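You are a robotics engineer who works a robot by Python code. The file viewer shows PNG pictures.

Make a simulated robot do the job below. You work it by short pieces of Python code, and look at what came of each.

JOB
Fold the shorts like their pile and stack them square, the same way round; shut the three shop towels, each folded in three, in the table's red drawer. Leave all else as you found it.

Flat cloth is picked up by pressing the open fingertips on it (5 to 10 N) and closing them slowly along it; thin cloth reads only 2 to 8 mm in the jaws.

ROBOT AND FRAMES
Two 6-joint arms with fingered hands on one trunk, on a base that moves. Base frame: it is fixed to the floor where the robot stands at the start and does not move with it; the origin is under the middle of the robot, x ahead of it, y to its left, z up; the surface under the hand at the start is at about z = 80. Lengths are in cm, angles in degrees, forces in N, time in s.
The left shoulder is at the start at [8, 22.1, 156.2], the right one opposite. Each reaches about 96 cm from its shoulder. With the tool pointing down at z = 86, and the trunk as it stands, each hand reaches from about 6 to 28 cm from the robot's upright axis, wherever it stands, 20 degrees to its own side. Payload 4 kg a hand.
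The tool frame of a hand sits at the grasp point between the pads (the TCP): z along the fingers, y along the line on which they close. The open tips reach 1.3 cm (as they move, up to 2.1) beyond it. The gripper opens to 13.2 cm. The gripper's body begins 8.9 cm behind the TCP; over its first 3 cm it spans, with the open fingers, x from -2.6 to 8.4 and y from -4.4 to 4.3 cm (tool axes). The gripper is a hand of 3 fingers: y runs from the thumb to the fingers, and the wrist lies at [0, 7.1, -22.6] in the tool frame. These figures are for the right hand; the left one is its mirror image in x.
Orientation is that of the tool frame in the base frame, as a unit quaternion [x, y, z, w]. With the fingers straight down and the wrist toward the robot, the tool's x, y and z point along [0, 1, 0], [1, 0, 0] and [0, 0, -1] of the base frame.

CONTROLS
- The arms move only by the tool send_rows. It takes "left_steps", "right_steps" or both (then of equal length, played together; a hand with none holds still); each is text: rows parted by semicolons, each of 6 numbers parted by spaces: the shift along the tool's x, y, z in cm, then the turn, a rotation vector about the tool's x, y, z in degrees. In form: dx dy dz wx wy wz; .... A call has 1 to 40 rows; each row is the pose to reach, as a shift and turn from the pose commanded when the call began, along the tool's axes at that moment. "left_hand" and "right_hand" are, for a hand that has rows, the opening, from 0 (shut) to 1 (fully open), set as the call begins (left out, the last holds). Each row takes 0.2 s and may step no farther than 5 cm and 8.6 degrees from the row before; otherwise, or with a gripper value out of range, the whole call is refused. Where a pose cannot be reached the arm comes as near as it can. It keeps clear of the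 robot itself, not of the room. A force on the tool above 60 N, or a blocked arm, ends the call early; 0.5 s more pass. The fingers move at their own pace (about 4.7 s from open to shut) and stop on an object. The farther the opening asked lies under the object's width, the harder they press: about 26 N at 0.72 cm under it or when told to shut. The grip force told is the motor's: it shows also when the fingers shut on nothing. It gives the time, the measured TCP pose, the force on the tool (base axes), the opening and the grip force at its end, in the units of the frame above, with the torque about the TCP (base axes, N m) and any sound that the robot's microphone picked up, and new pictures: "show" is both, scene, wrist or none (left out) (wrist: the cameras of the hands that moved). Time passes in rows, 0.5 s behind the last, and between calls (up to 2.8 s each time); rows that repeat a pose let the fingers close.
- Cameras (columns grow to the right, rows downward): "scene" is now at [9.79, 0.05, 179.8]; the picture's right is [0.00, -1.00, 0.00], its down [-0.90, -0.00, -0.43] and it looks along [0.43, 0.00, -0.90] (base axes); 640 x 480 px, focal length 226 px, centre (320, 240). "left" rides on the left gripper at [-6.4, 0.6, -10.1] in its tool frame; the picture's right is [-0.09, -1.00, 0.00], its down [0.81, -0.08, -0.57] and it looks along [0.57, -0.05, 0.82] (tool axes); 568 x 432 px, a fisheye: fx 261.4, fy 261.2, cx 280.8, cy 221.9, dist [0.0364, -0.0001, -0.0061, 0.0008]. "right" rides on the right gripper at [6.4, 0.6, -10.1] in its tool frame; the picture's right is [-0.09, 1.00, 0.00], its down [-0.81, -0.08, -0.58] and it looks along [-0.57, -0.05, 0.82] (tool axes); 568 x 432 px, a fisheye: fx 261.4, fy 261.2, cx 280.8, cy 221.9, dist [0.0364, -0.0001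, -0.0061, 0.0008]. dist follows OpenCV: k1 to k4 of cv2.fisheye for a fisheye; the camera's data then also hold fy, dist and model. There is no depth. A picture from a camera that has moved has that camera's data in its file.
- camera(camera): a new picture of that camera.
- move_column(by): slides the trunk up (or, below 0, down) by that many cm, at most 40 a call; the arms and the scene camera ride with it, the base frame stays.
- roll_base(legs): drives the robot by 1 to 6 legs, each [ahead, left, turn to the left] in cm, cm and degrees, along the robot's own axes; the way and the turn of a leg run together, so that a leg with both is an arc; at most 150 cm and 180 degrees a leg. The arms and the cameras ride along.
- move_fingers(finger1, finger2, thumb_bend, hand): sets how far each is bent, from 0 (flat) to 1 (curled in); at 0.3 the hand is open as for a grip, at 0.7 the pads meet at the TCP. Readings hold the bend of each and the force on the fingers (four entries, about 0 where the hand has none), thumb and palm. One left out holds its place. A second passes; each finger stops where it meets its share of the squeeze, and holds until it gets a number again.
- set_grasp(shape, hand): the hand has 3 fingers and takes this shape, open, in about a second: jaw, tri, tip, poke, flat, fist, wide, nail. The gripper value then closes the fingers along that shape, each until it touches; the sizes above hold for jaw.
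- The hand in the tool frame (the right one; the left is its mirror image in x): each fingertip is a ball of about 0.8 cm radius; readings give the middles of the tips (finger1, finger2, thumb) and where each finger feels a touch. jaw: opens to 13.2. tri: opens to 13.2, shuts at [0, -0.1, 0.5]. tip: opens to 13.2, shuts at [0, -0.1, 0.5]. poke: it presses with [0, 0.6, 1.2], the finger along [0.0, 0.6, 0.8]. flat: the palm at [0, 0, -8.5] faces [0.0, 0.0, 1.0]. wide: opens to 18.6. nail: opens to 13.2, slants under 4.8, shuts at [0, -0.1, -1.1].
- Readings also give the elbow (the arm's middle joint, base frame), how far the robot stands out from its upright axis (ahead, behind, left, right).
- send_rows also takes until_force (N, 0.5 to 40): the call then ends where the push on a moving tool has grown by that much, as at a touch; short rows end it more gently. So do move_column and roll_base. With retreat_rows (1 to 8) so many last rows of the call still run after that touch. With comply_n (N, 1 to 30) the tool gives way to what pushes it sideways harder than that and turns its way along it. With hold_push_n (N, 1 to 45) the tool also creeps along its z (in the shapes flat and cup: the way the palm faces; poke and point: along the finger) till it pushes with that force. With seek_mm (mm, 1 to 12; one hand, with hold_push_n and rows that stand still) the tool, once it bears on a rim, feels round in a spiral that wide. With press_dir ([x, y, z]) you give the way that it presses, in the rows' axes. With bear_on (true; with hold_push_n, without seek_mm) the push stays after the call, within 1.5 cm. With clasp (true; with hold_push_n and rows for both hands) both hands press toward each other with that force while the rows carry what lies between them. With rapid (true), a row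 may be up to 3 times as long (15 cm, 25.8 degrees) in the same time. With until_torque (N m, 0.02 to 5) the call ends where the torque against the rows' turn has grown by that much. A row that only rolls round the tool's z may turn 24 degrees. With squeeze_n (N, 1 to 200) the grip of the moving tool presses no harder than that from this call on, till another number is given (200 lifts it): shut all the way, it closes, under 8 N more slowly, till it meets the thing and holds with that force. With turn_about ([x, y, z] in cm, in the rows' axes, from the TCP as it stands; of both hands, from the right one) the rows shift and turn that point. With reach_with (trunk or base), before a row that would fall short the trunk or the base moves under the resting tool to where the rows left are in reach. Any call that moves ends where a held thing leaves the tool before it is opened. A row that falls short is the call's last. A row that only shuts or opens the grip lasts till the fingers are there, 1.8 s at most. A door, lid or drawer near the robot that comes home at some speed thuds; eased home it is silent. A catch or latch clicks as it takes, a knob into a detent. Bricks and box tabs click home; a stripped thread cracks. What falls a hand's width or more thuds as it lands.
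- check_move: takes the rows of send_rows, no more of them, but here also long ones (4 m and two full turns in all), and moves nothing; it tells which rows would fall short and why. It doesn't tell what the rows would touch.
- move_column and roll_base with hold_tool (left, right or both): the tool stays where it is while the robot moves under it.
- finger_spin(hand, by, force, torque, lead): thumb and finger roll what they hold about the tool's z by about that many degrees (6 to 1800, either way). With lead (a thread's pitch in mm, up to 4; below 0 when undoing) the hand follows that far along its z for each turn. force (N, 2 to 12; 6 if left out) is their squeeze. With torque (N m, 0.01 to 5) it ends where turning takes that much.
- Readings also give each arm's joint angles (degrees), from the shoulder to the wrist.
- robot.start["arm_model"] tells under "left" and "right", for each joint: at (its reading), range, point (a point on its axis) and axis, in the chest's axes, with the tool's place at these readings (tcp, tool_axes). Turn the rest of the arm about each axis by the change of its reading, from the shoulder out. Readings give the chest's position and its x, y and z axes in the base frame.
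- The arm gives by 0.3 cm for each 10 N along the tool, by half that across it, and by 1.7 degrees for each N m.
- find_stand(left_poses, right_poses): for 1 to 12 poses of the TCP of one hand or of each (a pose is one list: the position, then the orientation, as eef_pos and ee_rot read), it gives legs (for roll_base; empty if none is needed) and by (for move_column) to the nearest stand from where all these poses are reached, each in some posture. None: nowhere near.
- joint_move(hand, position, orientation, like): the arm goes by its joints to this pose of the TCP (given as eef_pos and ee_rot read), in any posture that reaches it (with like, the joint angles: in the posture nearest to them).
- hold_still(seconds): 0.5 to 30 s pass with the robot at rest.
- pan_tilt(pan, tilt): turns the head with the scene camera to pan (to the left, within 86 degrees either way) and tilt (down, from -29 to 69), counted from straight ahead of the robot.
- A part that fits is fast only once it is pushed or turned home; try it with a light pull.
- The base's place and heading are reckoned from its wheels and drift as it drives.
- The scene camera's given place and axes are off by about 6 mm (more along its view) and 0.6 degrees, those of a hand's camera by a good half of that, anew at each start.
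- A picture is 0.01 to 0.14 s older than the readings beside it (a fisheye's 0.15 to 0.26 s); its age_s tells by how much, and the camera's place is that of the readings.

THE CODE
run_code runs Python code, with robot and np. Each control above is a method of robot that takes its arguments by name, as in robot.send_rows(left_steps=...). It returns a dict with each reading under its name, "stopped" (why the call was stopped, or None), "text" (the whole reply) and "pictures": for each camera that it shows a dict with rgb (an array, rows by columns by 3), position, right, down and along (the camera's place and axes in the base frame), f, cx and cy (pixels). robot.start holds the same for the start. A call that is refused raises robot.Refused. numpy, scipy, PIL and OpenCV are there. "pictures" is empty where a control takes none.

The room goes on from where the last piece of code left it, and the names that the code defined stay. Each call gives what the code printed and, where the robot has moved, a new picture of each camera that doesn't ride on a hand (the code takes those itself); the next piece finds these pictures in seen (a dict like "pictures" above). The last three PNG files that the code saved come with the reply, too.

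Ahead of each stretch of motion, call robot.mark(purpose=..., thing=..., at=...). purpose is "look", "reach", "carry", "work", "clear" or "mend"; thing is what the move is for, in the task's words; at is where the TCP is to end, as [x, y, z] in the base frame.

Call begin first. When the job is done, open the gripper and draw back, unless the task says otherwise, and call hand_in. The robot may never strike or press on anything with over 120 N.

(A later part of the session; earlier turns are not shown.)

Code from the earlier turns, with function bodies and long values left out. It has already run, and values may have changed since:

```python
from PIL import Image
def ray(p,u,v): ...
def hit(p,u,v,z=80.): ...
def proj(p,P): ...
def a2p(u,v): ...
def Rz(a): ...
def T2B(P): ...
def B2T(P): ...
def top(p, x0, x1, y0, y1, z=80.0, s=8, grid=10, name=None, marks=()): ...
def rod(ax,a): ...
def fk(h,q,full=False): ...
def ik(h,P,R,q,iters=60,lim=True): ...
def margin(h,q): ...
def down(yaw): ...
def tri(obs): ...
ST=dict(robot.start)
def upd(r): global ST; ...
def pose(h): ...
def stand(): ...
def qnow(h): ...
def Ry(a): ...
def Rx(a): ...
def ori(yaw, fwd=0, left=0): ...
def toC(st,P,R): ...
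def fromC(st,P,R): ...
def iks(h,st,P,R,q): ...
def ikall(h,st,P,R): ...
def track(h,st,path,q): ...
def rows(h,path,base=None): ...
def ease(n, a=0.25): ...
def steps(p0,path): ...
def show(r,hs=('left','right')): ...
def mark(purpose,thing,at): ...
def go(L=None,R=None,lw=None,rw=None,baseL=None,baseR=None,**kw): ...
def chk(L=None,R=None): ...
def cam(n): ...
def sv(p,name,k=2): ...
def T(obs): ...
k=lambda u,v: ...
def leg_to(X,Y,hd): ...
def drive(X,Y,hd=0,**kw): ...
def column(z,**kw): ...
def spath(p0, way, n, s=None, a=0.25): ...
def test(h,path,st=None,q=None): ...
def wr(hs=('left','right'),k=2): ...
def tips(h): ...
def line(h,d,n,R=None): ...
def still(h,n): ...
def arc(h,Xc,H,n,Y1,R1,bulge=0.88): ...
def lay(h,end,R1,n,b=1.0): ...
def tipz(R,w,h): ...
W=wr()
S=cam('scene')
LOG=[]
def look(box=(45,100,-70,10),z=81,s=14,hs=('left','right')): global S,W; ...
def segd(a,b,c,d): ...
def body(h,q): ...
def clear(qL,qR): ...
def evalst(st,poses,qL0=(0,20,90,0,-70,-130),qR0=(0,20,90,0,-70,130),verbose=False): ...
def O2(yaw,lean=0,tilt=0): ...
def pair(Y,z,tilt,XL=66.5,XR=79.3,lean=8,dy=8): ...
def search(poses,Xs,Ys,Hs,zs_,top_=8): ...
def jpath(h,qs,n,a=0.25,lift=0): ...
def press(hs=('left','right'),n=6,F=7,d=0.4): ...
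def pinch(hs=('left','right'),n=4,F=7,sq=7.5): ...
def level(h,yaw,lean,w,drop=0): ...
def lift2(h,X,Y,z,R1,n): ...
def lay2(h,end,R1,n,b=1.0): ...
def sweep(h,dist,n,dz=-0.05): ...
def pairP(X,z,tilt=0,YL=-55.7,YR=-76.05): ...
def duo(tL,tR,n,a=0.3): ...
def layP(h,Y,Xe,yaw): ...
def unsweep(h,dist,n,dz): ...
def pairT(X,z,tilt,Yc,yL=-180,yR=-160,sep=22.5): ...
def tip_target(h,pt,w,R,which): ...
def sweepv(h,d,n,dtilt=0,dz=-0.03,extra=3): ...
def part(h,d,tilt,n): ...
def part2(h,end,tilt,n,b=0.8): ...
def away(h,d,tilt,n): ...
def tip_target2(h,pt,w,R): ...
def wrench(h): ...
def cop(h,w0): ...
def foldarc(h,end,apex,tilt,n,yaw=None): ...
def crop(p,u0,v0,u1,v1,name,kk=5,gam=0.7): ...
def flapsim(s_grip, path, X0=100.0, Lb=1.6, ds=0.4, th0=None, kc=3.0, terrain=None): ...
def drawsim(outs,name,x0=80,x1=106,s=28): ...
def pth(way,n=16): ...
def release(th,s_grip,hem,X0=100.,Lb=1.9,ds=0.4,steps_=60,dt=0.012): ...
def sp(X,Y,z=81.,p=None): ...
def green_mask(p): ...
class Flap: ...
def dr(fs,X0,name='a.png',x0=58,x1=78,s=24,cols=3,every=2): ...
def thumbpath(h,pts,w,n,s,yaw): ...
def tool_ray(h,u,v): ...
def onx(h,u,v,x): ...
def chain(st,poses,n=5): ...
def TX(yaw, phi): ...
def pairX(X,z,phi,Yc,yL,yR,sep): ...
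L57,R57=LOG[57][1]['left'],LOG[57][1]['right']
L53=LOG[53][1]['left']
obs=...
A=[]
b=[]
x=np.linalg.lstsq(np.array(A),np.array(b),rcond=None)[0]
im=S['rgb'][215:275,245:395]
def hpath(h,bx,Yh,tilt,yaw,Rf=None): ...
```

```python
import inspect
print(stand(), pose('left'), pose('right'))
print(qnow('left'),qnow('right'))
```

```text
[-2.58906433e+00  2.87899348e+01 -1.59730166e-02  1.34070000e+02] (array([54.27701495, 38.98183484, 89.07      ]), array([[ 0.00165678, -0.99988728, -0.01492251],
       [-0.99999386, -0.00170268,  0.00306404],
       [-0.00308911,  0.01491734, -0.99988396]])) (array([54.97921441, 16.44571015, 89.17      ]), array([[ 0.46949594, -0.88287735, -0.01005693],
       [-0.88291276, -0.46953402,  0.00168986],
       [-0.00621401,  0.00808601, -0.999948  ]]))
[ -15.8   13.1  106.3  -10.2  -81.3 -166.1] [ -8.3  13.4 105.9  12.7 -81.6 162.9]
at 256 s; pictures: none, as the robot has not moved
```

```python
import dis,io
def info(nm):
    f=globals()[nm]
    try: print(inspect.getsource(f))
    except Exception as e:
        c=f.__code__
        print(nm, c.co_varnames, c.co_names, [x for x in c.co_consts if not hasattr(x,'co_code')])
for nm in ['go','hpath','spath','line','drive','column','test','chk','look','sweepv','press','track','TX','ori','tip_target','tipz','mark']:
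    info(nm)
r=robot.camera(camera='scene')
print(r['text'][:1500])
from PIL import Image
Image.fromarray(r['pictures']['scene']['rgb']).resize((1280,960),Image.LANCZOS).save('s.png')
```

```text
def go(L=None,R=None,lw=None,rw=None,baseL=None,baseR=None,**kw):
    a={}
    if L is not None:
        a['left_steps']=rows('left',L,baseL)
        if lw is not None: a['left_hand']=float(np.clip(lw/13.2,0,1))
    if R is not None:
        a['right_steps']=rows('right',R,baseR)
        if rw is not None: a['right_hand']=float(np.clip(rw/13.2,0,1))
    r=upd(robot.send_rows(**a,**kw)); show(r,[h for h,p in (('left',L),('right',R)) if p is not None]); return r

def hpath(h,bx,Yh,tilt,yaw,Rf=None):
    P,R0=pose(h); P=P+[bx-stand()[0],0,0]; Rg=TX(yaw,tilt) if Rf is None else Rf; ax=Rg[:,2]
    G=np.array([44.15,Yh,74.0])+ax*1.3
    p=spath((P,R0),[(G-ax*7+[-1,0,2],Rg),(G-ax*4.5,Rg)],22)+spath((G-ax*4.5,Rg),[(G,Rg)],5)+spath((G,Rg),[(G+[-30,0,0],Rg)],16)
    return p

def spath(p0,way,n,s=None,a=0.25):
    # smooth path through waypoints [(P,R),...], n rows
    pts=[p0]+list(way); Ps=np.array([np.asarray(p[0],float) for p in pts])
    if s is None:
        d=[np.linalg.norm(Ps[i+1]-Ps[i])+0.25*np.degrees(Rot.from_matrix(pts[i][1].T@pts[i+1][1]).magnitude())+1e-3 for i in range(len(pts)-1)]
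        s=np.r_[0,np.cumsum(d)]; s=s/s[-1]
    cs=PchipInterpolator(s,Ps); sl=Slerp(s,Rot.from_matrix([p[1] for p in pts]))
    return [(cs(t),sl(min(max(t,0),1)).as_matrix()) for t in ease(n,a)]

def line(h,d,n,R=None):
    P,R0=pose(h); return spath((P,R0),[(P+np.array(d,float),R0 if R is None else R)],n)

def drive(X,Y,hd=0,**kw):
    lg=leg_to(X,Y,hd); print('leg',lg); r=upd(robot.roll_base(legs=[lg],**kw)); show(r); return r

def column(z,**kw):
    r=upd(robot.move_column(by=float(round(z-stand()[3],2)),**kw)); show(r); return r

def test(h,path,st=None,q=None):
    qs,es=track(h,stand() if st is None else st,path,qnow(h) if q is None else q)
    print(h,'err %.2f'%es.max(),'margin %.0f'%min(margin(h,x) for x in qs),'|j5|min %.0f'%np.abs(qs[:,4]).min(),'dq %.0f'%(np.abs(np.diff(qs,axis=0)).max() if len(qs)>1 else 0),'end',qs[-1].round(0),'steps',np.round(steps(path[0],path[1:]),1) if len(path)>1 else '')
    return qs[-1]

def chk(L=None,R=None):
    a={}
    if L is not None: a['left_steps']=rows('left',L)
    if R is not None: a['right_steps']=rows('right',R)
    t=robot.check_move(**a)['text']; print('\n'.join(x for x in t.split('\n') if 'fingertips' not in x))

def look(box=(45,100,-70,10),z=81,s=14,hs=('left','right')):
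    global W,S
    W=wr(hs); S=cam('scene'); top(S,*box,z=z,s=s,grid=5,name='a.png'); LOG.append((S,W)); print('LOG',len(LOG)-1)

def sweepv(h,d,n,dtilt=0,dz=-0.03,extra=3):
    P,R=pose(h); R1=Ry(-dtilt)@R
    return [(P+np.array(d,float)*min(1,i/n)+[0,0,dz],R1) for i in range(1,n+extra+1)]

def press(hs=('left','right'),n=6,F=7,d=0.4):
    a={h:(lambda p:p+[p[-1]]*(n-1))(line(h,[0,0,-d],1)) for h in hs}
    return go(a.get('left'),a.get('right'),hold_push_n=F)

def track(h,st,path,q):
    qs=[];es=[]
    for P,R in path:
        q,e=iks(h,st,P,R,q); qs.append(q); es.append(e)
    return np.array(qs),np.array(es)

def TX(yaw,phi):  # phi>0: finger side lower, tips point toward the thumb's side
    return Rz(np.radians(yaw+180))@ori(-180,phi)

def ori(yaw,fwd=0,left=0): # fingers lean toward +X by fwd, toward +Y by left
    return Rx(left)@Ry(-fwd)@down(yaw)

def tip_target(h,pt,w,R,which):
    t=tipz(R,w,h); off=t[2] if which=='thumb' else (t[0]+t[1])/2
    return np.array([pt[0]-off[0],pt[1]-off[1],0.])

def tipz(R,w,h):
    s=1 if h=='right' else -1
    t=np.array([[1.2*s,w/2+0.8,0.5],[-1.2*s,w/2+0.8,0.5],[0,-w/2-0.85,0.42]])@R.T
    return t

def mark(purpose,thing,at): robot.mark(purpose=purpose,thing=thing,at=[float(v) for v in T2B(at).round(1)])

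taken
at 256 s; pictures: s.png
```

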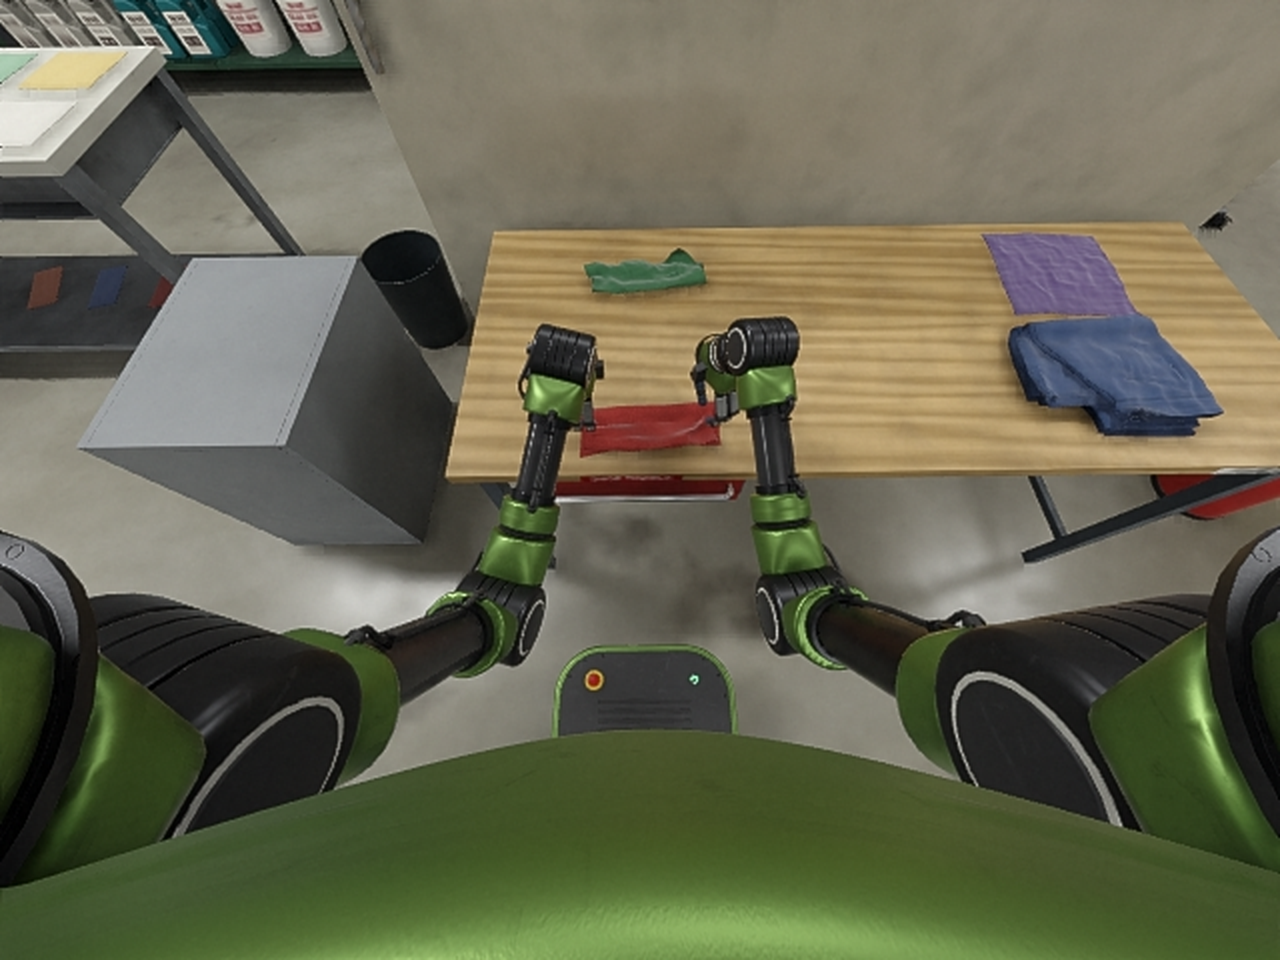

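```python
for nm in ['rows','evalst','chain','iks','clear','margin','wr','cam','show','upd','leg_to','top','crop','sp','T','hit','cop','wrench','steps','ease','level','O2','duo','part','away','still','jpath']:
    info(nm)
for bx in (-12,-18,-24):
  for ch in (134,127,120):
    for tilt in (60,70,80):
        p=hpath('left',bx,31,tilt,-180)
        st=np.array([bx,28.8,0,ch]); 
        p=[(P+[0,0,0],R) for P,R in p]
        print(bx,ch,tilt,end=' '); test('left',p,st=st)
```

```text
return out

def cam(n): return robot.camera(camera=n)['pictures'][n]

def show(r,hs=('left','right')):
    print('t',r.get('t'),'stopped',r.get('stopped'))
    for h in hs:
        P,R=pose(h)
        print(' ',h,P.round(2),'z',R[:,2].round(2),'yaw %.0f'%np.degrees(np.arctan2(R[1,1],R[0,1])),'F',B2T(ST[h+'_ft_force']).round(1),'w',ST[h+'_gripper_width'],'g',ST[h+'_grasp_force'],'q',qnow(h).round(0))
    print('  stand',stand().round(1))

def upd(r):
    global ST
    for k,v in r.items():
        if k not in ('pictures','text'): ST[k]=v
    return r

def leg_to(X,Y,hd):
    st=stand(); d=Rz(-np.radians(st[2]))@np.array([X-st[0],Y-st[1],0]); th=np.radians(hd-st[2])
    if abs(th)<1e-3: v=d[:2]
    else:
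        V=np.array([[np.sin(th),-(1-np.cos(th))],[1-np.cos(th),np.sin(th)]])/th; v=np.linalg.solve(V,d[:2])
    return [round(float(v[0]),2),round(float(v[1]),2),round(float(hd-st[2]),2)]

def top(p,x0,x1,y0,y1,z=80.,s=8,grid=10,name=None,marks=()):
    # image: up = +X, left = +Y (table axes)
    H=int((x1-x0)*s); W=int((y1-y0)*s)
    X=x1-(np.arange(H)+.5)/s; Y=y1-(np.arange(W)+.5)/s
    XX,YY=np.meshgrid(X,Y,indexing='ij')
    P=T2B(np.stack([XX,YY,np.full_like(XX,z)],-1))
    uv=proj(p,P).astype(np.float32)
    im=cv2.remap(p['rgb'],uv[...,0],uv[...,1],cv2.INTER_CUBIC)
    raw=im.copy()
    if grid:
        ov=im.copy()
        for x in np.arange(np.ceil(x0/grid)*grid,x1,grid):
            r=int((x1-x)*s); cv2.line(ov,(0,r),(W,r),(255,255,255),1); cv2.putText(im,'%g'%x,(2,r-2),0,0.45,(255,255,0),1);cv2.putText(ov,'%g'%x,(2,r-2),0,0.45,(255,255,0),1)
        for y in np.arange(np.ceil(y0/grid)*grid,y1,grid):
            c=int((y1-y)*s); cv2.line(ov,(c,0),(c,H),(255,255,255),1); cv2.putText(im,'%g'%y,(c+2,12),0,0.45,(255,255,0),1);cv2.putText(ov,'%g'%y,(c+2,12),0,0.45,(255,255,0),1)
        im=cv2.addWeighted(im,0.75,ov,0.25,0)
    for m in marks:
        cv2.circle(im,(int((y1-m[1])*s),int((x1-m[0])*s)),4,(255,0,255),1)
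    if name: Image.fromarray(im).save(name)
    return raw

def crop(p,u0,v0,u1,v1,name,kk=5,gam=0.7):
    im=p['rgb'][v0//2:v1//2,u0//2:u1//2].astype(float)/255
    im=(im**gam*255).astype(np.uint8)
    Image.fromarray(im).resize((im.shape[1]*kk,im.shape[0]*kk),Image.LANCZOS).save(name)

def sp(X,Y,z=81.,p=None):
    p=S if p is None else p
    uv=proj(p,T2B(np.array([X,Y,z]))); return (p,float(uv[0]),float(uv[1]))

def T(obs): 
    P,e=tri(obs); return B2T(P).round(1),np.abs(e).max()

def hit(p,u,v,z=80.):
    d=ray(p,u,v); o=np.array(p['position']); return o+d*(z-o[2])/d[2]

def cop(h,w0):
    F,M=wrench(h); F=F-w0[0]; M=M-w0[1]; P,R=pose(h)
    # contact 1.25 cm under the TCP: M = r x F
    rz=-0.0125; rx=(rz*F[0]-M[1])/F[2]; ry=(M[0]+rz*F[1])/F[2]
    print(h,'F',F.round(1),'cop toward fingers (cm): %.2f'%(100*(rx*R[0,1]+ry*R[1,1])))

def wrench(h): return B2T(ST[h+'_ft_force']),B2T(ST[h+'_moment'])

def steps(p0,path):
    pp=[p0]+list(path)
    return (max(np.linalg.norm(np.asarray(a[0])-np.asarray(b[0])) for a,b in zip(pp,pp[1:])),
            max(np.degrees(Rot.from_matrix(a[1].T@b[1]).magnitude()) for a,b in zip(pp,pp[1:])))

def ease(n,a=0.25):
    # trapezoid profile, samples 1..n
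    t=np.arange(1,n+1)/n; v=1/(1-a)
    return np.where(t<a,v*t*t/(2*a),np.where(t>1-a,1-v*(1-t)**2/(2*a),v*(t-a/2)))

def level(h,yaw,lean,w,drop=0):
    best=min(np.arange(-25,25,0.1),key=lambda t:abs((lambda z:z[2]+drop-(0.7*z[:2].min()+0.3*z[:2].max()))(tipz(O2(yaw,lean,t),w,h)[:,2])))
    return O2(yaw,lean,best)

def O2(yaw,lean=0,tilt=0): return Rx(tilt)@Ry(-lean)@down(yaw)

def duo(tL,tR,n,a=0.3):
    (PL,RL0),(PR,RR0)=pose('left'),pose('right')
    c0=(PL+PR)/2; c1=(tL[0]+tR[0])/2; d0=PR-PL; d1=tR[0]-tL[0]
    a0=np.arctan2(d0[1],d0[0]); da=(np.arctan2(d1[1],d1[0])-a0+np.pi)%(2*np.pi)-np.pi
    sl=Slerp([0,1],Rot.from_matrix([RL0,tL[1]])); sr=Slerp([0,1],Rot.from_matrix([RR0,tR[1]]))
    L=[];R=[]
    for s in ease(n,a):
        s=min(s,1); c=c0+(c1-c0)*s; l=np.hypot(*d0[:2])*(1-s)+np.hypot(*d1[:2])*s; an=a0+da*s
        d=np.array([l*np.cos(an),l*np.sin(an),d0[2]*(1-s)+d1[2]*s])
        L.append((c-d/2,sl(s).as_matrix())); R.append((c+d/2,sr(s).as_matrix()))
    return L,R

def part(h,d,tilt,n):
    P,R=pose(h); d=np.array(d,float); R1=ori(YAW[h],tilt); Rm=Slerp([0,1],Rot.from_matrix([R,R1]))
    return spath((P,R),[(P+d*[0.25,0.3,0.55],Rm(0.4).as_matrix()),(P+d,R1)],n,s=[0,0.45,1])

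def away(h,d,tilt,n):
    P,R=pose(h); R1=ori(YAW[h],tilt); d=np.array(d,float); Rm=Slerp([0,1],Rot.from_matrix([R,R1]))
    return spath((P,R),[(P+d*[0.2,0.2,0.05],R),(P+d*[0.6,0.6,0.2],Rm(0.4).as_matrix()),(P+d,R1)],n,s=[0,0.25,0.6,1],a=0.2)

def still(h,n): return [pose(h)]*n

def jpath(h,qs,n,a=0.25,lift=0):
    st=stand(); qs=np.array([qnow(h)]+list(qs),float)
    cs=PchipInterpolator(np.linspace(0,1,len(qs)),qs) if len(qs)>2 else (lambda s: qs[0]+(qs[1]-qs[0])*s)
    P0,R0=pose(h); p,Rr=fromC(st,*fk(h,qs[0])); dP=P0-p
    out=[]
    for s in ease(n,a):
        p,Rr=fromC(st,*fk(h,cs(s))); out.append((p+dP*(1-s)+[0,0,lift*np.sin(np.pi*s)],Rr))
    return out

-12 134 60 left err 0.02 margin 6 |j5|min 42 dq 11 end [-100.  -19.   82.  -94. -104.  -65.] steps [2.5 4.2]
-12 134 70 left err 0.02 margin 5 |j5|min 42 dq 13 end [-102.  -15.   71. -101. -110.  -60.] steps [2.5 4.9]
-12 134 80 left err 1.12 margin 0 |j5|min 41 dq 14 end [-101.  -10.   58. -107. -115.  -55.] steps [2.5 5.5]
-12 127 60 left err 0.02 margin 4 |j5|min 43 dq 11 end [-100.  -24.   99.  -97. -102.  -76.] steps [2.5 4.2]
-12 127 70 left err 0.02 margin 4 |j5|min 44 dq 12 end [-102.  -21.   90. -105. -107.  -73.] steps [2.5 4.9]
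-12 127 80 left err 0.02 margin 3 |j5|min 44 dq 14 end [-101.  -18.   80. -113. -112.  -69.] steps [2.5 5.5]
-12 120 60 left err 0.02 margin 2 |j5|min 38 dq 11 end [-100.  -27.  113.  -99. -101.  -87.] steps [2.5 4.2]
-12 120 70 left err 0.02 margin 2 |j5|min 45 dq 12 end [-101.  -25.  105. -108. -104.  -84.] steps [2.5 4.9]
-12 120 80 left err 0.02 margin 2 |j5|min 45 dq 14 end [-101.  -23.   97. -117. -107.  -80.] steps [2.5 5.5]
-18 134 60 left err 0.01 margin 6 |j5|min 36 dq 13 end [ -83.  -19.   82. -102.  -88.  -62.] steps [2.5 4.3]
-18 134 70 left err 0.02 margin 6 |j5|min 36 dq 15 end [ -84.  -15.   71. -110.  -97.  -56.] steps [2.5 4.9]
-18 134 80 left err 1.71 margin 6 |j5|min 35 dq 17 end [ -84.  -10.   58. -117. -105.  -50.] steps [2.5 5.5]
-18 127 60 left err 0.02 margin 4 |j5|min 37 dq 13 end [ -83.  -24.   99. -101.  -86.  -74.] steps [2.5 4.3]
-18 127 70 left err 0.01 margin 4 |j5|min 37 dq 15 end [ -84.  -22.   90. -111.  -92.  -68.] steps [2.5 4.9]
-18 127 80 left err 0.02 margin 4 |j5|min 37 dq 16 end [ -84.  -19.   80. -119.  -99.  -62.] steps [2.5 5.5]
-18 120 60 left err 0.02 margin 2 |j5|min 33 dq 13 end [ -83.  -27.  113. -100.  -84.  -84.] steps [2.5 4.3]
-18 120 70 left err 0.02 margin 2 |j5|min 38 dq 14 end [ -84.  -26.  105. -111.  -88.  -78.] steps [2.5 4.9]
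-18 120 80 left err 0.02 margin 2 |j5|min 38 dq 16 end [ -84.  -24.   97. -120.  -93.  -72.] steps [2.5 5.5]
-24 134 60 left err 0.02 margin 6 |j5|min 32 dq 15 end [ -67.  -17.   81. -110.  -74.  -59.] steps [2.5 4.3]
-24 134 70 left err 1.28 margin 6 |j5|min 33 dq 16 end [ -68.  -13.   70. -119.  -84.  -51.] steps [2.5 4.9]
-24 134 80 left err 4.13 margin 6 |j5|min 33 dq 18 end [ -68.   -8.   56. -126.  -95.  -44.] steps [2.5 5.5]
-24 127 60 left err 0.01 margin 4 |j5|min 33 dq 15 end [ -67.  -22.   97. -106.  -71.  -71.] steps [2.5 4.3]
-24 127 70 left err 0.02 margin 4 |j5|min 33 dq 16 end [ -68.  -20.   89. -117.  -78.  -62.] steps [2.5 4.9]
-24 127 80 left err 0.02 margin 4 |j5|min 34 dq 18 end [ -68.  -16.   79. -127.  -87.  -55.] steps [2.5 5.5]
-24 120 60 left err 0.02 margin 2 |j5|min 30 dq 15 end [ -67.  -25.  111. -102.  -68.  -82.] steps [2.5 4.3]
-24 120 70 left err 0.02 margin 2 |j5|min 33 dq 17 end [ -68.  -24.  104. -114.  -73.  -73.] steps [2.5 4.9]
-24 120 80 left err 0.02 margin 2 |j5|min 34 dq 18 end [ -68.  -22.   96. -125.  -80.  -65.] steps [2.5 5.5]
at 256 s; pictures: none, as the robot has not moved
```

```python
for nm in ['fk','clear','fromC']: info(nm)
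mark('reach','red drawer handle',[45.4,31,73.6])
drive(-18,28.8,0)
S=cam('scene'); Image.fromarray(S['rgb']).resize((1280,960),Image.LANCZOS).save('s.png')
top(S,30,70,0,65,z=74,s=14,grid=5,name='a.png')
p=hpath('left',stand()[0],31,70,-180)
qs,es=track('left',stand(),p,qnow('left'))
print(qs[::3].round(0))
print([round(float(np.min(clear(q,qnow('right')))),1) for q in qs[::3]])
```

```text
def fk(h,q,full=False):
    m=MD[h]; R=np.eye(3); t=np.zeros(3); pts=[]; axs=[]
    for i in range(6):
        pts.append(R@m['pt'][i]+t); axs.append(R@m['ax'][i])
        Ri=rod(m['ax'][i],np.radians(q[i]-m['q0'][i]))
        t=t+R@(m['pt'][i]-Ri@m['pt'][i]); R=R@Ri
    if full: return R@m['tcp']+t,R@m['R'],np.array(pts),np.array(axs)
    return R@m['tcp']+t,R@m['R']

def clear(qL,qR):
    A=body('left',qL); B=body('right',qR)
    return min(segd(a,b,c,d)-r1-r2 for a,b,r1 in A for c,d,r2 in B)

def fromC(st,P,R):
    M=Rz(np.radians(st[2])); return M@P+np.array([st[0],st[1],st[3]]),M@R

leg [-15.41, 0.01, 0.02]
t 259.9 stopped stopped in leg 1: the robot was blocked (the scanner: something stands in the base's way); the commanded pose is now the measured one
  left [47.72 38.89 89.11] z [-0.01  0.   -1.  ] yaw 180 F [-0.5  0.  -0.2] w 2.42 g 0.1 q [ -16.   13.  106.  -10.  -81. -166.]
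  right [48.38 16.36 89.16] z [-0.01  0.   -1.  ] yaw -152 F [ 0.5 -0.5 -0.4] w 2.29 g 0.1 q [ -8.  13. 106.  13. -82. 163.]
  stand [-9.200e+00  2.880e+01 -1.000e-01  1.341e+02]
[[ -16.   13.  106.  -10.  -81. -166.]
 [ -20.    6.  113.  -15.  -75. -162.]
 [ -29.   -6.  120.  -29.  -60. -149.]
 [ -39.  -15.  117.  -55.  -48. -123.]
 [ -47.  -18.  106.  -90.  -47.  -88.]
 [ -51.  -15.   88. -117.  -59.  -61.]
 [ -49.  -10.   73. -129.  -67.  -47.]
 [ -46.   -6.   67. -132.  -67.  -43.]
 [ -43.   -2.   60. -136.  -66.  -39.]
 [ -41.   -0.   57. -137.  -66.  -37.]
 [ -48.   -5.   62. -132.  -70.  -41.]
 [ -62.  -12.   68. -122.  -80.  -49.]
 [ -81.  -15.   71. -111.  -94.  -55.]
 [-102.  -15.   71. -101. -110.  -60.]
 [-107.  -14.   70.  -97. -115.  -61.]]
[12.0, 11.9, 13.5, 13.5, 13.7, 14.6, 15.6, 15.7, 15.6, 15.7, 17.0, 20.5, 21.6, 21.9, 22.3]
at 260 s; pictures: scene, s.png, a.png
```

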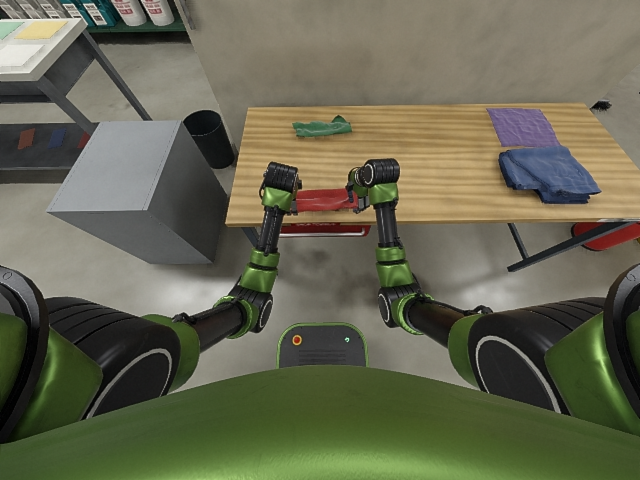

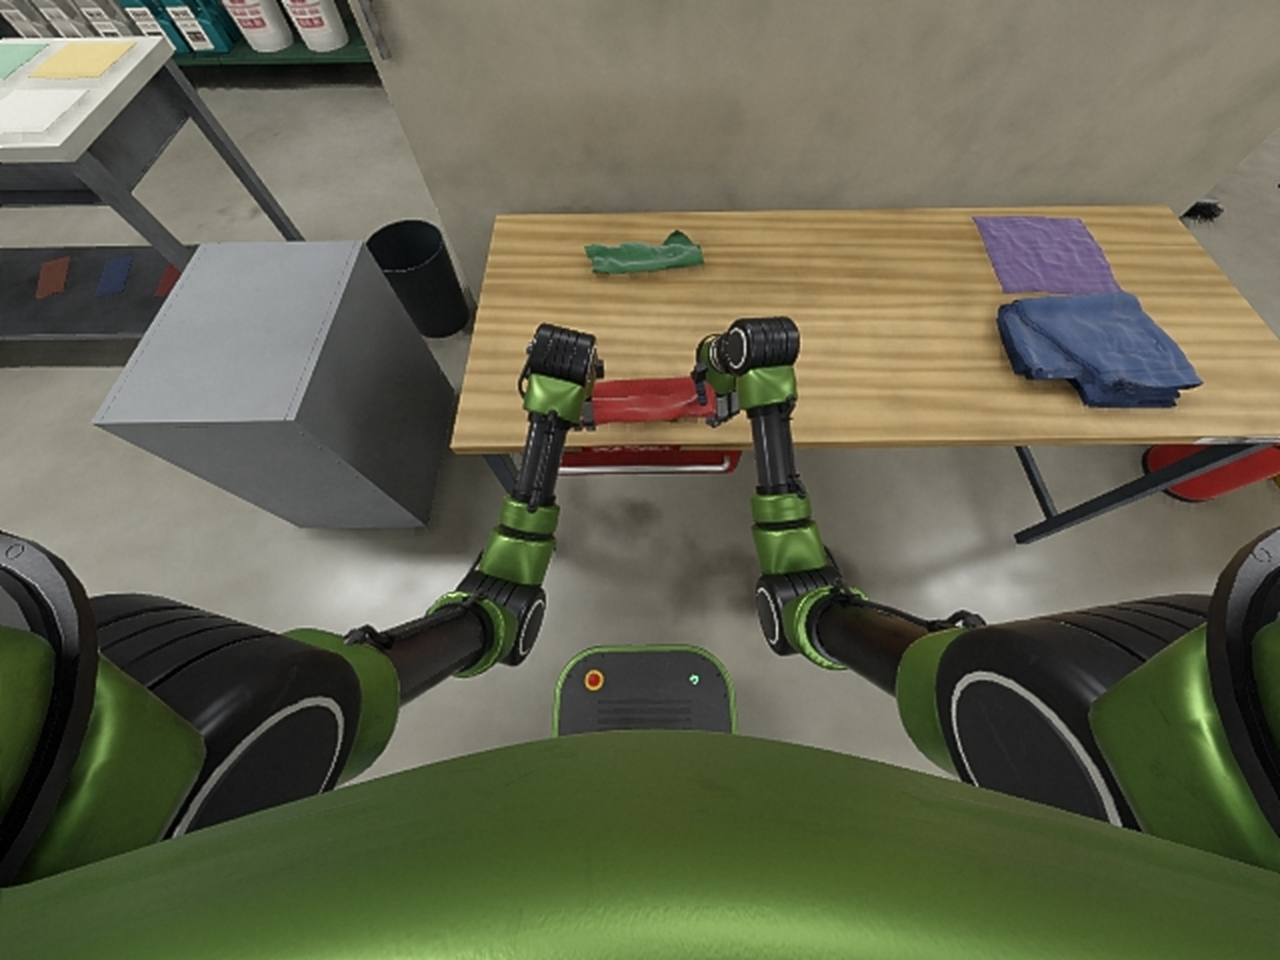

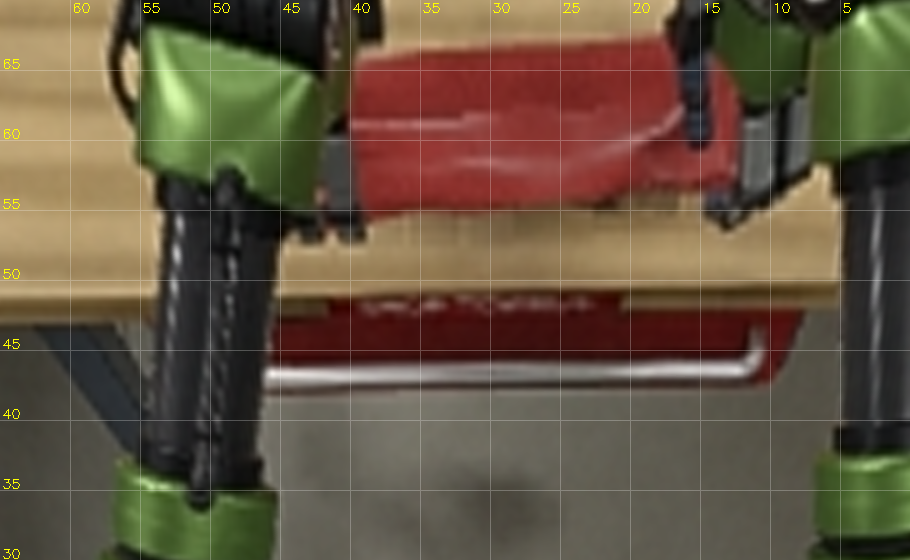

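```python
print({kk:v for kk,v in ST.items() if 'left' not in kk and 'right' not in kk})
P,_=pose('left')
mark('look','room behind the base',P)
r=upd(robot.pan_tilt(pan=86,tilt=55)); PL=r['pictures']['scene']
Image.fromarray(PL['rgb']).resize((1280,960),Image.LANCZOS).save('s.png')
top(PL,-130,60,-60,150,z=0,s=5,grid=10,name='a.png')
```

```text
{'stopped': "stopped in leg 1: the robot was blocked (the scanner: something stands in the base's way); the commanded pose is now the measured one", 'text': 't: 0.0\nleft_eef_pos: [34.77, 22.75, 79.1]\nleft_ee_rot: [0.707, 0.707, -0.001, -0.001]\nleft_ft_force: [0.0, 0.0, 0.0]\nleft_moment: [0.0, 0.0, 0.0]\nleft_gripper_width: 13.18\nleft_grasp_force: 0.0\nleft_shape: jaw\nleft_bend: [0.3, 0.3, 0.3]\nleft_finger forces: [0.0, 0.0, 0.0, 0.0, 0.0, 0.1]\nleft_fingertips: [[-1.21, 7.35, 0.53], [1.1, 7.33, 0.49], [0.05, -7.45, 0.37]]\nleft_joint angles: [1.1, -0.2, 0.0, 67.1, -0.7, -106.9, -1.1]\nleft_elbow: [11.7, 22.2, 118.6]\nright_eef_pos: [45.71, -17.82, 85.07]\nright_ee_rot: [0.707, 0.707, 0.0, -0.001]\nright_ft_force: [0.0, 0.0, 0.0]\nright_moment: [0.0, 0.0, 0.0]\nright_gripper_width: 13.18\nright_grasp_force: 0.2\nright_shape: jaw\nright_bend: [0.3, 0.3, 0.3]\nright_finger forces: [0.1, 0.0, 0.0, 0.0, 0.0, 0.1]\nright_fingertips: [[1.14, 7.42, 0.54], [-1.21, 7.33, 0.56], [-0.02, -7.55, 0.43]]\nright_joint angles: [-5.4, 14.3, 0.0, 59.7, 3.9, -113.9, 5.7]\nright_elbow: [20.9, -20.9, 120.8]\ntrunk travel left (down, up): [-81.4, 2.6]\nrobot x, y, heading: [-0.11, -0.2, -0.1]\nstands out: [59.0, 29.0, 29.0, 30.0]\nchest position: [0.31, 0.02, 156.14]\nchest axes: [[1.0, 0.0, -0.002], [0.0, 1.0, -0.0001], [0.002, 0.0001, 1.0]]\nhead pan, tilt: [0.3, 64.2]', 't': 259.9, 'robot x, y, heading': [1.19, 30.43, -20.3], 'stands out': [64.0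, 29.0, 31.0, 30.0], 'chest position': [1.41, 30.22, 134.07], 'chest axes': [[0.9371, -0.349, -0.0025], [0.349, 0.9371, 0.0001], [0.0023, -0.001, 1.0]], 'head pan, tilt': [0.3, 64.2], 'pictures': {'scene': {'position': array([9.790e+00, 5.000e-02, 1.798e+02]), 'right': array([ 4.7e-03, -1.0e+00,  1.0e-04]), 'down': array([-0.9009, -0.0043, -0.434 ]), 'along': array([ 0.434 ,  0.002 , -0.9009]), 'f': 225.8, 'cx': 320.0, 'cy': 240.0, 'age_s': 0.115, 'rgb': array([[[117, 120, 110],
        [107, 108,  98],
        [115, 116, 105],
        ...,
        [203, 200, 184],
        [212, 210, 192],
        [229, 226, 208]],

       [[ 59,  74,  69],
        [ 57,  69,  64],
        [ 48,  58,  53],
        ...,
        [149, 144, 129],
        [151, 148, 132],
        [159, 156, 140]],

       [[184, 213, 213],
        [165, 194, 193],
        [ 90, 114, 114],
        ...,
        [127, 124, 109],
        [126, 123, 108],
        [126, 121, 107]],

       ...,

       [[ 62,  83,  43],
        [ 62,  82,  42],
        [ 62,  82,  42],
        ...,
        [ 64,  85,  40],
        [ 66,  86,  40],
        [ 65,  85,  40]],

       [[ 62,  83,  43],
        [ 63,  82,  42],
        [ 62,  82,  43],
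        ...,
        [ 66,  87,  41],
        [ 66,  87,  41],
        [ 66,  87,  43]],

       [[ 63,  84,  43],
        [ 63,  83,  43],
        [ 63,  83,  43],
        ...,
        [ 66,  88,  41],
        [ 67,  89,  42],
        [ 66,  88,  42]]], shape=(480, 640, 3), dtype=uint8)}, 'right': {'position': array([ 46.33, -11.35,  95.16]), 'right': array([ 0.9957, -0.0929, -0.0012]), 'down': array([-0.0754, -0.8154,  0.574 ]), 'along': array([-0.0543, -0.5714, -0.8189]), 'f': 261.4, 'cx': 280.8, 'cy': 221.9, 'fy': 261.2, 'dist': array([ 0.0364, -0.0001, -0.0061,  0.0008]), 'model': 'fisheye', 'age_s': 0.181, 'rgb': array([[[0, 0, 0],
        [1, 1, 1],
        [0, 0, 0],
        ...,
        [0, 0, 0],
        [0, 0, 0],
        [2, 1, 1]],

       [[0, 0, 0],
        [0, 0, 0],
        [0, 0, 0],
        ...,
        [0, 0, 0],
        [0, 0, 0],
        [0, 0, 0]],

       [[1, 1, 2],
        [0, 0, 1],
        [0, 0, 0],
        ...,
        [0, 0, 0],
        [1, 1, 0],
        [1, 1, 1]],

       ...,

       [[1, 0, 0],
        [0, 0, 0],
        [0, 0, 0],
        ...,
        [0, 0, 0],
        [0, 0, 0],
        [0, 0, 0]],

       [[0, 0, 0],
        [0, 0, 0],
        [0, 0, 0],
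        ...,
        [0, 0, 0],
        [0, 0, 0],
        [0, 0, 0]],

       [[0, 1, 1],
        [0, 0, 0],
        [0, 0, 0],
        ...,
        [0, 0, 0],
        [0, 0, 0],
        [0, 0, 0]]], shape=(432, 568, 3), dtype=uint8)}, 'left': {'position': array([35.33, 16.35, 89.21]), 'right': array([-9.956e-01, -9.350e-02,  3.000e-04]), 'down': array([-0.0763,  0.8145,  0.5751]), 'along': array([-0.0539,  0.5726, -0.8181]), 'f': 261.4, 'cx': 280.8, 'cy': 221.9, 'fy': 261.2, 'dist': array([ 0.0364, -0.0001, -0.0061,  0.0008]), 'model': 'fisheye', 'age_s': 0.212, 'rgb': array([[[0, 0, 0],
        [0, 1, 0],
        [0, 0, 0],
        ...,
        [0, 1, 0],
        [0, 1, 1],
        [0, 0, 1]],

       [[0, 0, 0],
        [0, 0, 0],
        [0, 0, 0],
        ...,
        [0, 0, 0],
        [0, 0, 0],
        [0, 0, 0]],

       [[0, 0, 0],
        [0, 0, 0],
        [1, 0, 1],
        ...,
        [0, 1, 0],
        [0, 0, 0],
        [0, 0, 0]],

       ...,

       [[0, 0, 0],
        [0, 0, 0],
        [0, 1, 1],
        ...,
        [1, 0, 1],
        [0, 0, 0],
        [0, 0, 0]],

       [[0, 0, 0],
        [0, 0, 0],
        [0, 0, 0],
        ...,
        [0, 0, 1],
        [0, 0, 1],
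        [0, 0, 0]],

       [[0, 0, 0],
        [0, 0, 1],
        [1, 1, 1],
        ...,
        [1, 1, 1],
        [0, 0, 0],
        [0, 1, 0]]], shape=(432, 568, 3), dtype=uint8)}}, 'arm_model': {'left': {'at': [1.12, -0.15, 0.0, 67.08, -0.74, -106.89, -1.08], 'range': [[-107.0, 107.0], [-66.0, 124.0], [0.0, 0.0], [2.0, 147.0], [-164.0, 164.0], [-115.0, 115.0], [-172.0, 172.0]], 'point': [[7.67, 22.06, 10.39], [7.69, 22.07, 0.03], [7.68, 22.07, -11.22], [11.45, 22.14, -37.47], [20.05, 22.31, -45.23], [41.46, 22.73, -54.3], [36.97, 22.73, -59.68]], 'axis': [[-0.002, -0.0001, 1.0], [0.0196, -0.9998, -0.0001], [0.0, 0.0, 0.0], [0.0196, -0.9998, -0.0001], [-0.9206, -0.0181, 0.3901], [0.0146, -0.9998, -0.012], [0.6408, 0.0001, 0.7677]], 'slides': [False, False, False, False, False, False, False], 'tcp': [34.45, 22.73, -76.88], 'tool_axes': [[-0.0001, 1.0, -0.0001], [1.0, 0.0001, 0.0026], [0.0026, -0.0001, -1.0]]}, 'right': {'at': [-5.4, 14.34, 0.0, 59.74, 3.89, -113.91, 5.71], 'range': [[-107.0, 107.0], [-66.0, 124.0], [0.0, 0.0], [2.0, 147.0], [-164.0, 164.0], [-115.0, 115.0], [-172.0, 172.0]], 'point': [[7.67, -22.1, 10.39], [7.69, -22.1, 0.03], [10.48, -21.84, -10.87], [20.66, -20.88, -35.34], [30.12, -19.98, -41.97], [52.4, -17.88, -48.31], [47.91, -17.87, -53.68]], 'axis': [[0.002, 0.0001, -1.0], [0.0941, -0.9956, 0.0001], [0.0, 0.0, 0.0], [0.0941, -0.9956, 0.0001], [0.9579, 0.0905, -0.2724], [0.0755, -0.995, -0.0652], [-0.6414, 0.0017, -0.7672]], 'slides': [False, False, False, False, False, False, False], 'tcp': [45.37, -17.84, -70.88], 'tool_axes': [[0.0008, 1.0, 0.0015], [1.0, -0.0008, 0.0018], [0.0018, 0.0015, -1.0]]}}, 'cut short': 'leg 1', 'stops so far': 1, 'stopped in leg 1': "the robot was blocked (the scanner: something stands in the base's way); the commanded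 pose is now the measured one"}
at 262 s; pictures: scene, s.png, a.png
```

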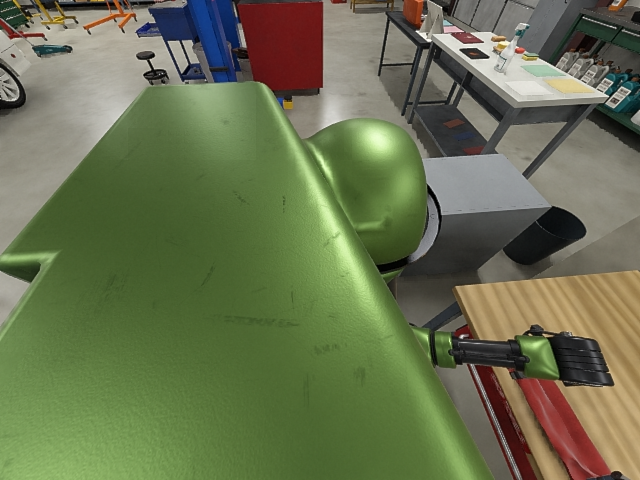

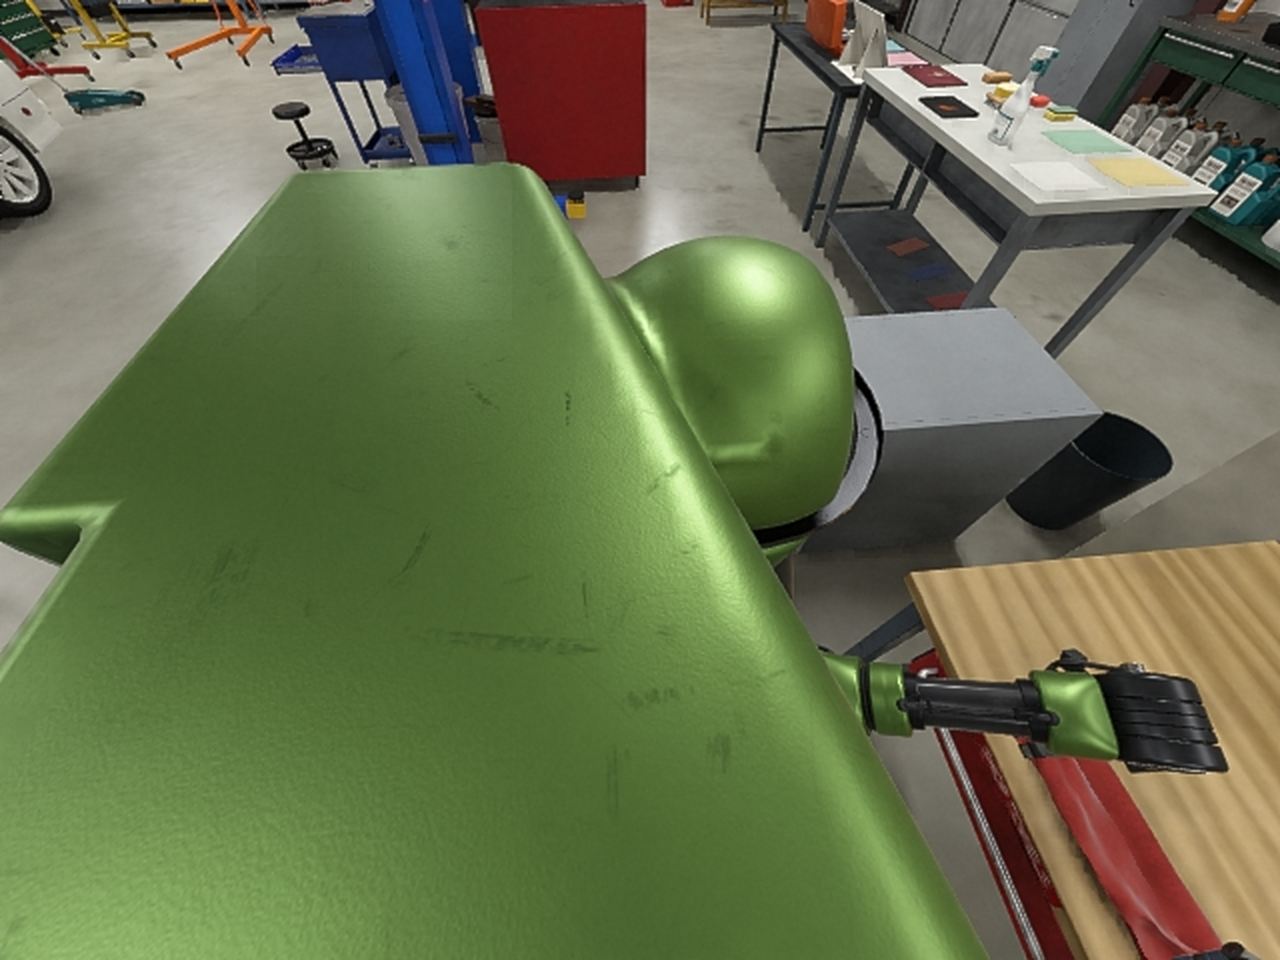

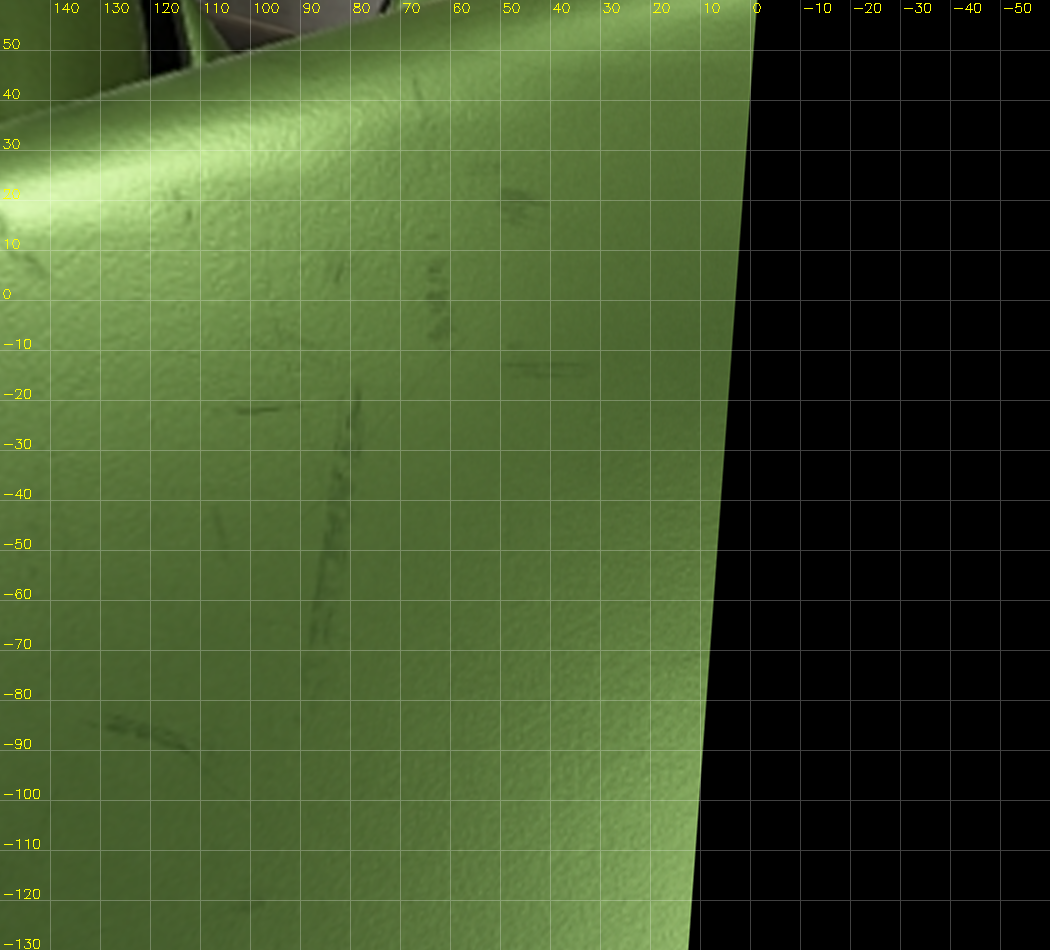

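```python
W=wr(('left','right'))
bx=stand()[0]
for ch in (134,127):
  for Yh in (24,31,38):
    for tilt in (60,70):
        p=hpath('left',bx,Yh,tilt,-180)
        st=np.array([bx,28.8,0,ch])
        qs,es=track('left',st,p,qnow('left'))
        ok=[p[i][0][0] for i in range(27,len(p)) if es[i]<0.1 and margin('left',qs[i])>4]
        print(ch,Yh,tilt,'pull ok to',round(p[26][0][0]-min(ok),1), qs[26].round(0), qs[-1].round(0), 'maxerr appr %.2f'%es[:27].max())
for ch in (134,127,120):
  for X in (22,28,34,40,44):
    st=np.array([bx,28.8,0,ch]); out=[]
    for h,Y,yaw,q0 in (('left',39,-180,qnow('left')),('right',17,-152,qnow('right'))):
        p=spath(pose(h),[(np.array([X,Y,89.]),ori(yaw)),(np.array([X,Y,69.]),ori(yaw))],12)
        qs,es=track(h,st,p,q0); out.append((round(es.max(),2),round(min(margin(h,x) for x in qs)),qs[-1].round(0).tolist()))
    print(ch,X,out)
```

```text
134 24 60 pull ok to 29.7 [ -49.    4.   59. -121.  -59.  -52.] [-103.   -8.   74.  -94. -106.  -67.] maxerr appr 0.02
134 24 70 pull ok to 28.8 [ -49.    9.   45. -132.  -73.  -40.] [-104.   -4.   61. -100. -112.  -62.] maxerr appr 0.02
134 31 60 pull ok to 27.2 [ -40.   -4.   69. -127.  -52.  -47.] [-107.  -18.   82.  -91. -110.  -65.] maxerr appr 0.02
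134 31 70 pull ok to 27.2 [ -41.    0.   56. -138.  -66.  -37.] [-107.  -14.   70.  -97. -115.  -61.] maxerr appr 0.01
134 38 60 pull ok to 25.0 [ -29.  -10.   74. -138.  -45.  -38.] [-107.  -27.   87.  -85. -115.  -61.] maxerr appr 0.02
134 38 70 pull ok to 25.0 [ -29.   -6.   63. -148.  -60.  -28.] [-107.  -23.   76.  -90. -115.  -58.] maxerr appr 0.02
127 24 60 pull ok to 29.7 [ -49.   -1.   79. -112.  -53.  -66.] [-103.  -13.   91.  -97. -105.  -80.] maxerr appr 0.02
127 24 70 pull ok to 28.8 [ -49.    1.   69. -126.  -62.  -54.] [-104.  -11.   82. -105. -109.  -76.] maxerr appr 0.01
127 31 60 pull ok to 27.2 [ -40.   -8.   86. -117.  -46.  -62.] [-107.  -23.   98.  -95. -110.  -77.] maxerr appr 0.02
127 31 70 pull ok to 27.2 [ -41.   -7.   78. -132.  -56.  -48.] [-107.  -20.   89. -103. -114.  -75.] maxerr appr 0.02
127 38 60 pull ok to 25.0 [ -29.  -14.   92. -127.  -36.  -52.] [-107.  -32.  103.  -91. -115.  -73.] maxerr appr 0.02
127 38 70 pull ok to 25.0 [ -29.  -13.   83. -142.  -49.  -38.] [-107.  -29.   95.  -98. -115.  -72.] maxerr appr 0.02
134 22 [(np.float64(0.02), 5, [-36.0, -27.0, 111.0, -28.0, -53.0, -133.0]), (np.float64(1.03), 0, [-22.0, -29.0, 112.0, 5.0, -43.0, 172.0])]
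134 28 [(np.float64(0.02), 6, [-28.0, -19.0, 106.0, -22.0, -52.0, -144.0]), (np.float64(0.02), 2, [-17.0, -21.0, 107.0, 10.0, -47.0, 165.0])]
134 34 [(np.float64(0.02), 6, [-23.0, -11.0, 99.0, -18.0, -52.0, -151.0]), (np.float64(0.02), 4, [-13.0, -12.0, 100.0, 12.0, -50.0, 161.0])]
134 40 [(np.float64(0.01), 6, [-19.0, -2.0, 90.0, -16.0, -51.0, -155.0]), (np.float64(0.01), 6, [-11.0, -3.0, 91.0, 14.0, -50.0, 158.0])]
134 44 [(np.float64(0.01), 6, [-17.0, 4.0, 84.0, -14.0, -50.0, -157.0]), (np.float64(0.01), 7, [-10.0, 3.0, 84.0, 15.0, -50.0, 156.0])]
127 22 [(np.float64(2.51), 0, [-36.0, -28.0, 123.0, -25.0, -64.0, -139.0]), (np.float64(4.45), 0, [-22.0, -31.0, 125.0, 5.0, -54.0, 172.0])]
127 28 [(np.float64(0.02), 3, [-28.0, -20.0, 118.0, -20.0, -63.0, -149.0]), (np.float64(0.09), 0, [-17.0, -22.0, 119.0, 8.0, -59.0, 167.0])]
127 34 [(np.float64(0.02), 4, [-23.0, -11.0, 111.0, -16.0, -63.0, -155.0]), (np.float64(0.02), 2, [-13.0, -12.0, 112.0, 11.0, -61.0, 164.0])]
127 40 [(np.float64(0.01), 4, [-19.0, -3.0, 103.0, -14.0, -62.0, -159.0]), (np.float64(0.01), 4, [-11.0, -4.0, 103.0, 12.0, -62.0, 161.0])]
127 44 [(np.float64(0.01), 4, [-17.0, 3.0, 96.0, -12.0, -61.0, -161.0]), (np.float64(0.02), 5, [-10.0, 2.0, 97.0, 13.0, -61.0, 160.0])]
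120 22 [(np.float64(5.63), 0, [-36.0, -27.0, 134.0, -23.0, -75.0, -144.0]), (np.float64(7.92), 0, [-22.0, -30.0, 136.0, 4.0, -67.0, 172.0])]
120 28 [(np.float64(1.07), 0, [-28.0, -18.0, 128.0, -18.0, -75.0, -153.0]), (np.float64(2.31), 0, [-17.0, -20.0, 130.0, 8.0, -71.0, 169.0])]
120 34 [(np.float64(0.02), 2, [-23.0, -10.0, 121.0, -15.0, -75.0, -158.0]), (np.float64(0.15), 0, [-13.0, -11.0, 122.0, 10.0, -73.0, 166.0])]
120 40 [(np.float64(0.01), 2, [-19.0, -1.0, 113.0, -13.0, -74.0, -162.0]), (np.float64(0.01), 2, [-11.0, -2.0, 113.0, 11.0, -73.0, 164.0])]
120 44 [(np.float64(0.01), 2, [-17.0, 5.0, 106.0, -11.0, -72.0, -163.0]), (np.float64(0.02), 3, [-10.0, 4.0, 107.0, 12.0, -73.0, 163.0])]
at 262 s; pictures: l.png, r.png
```

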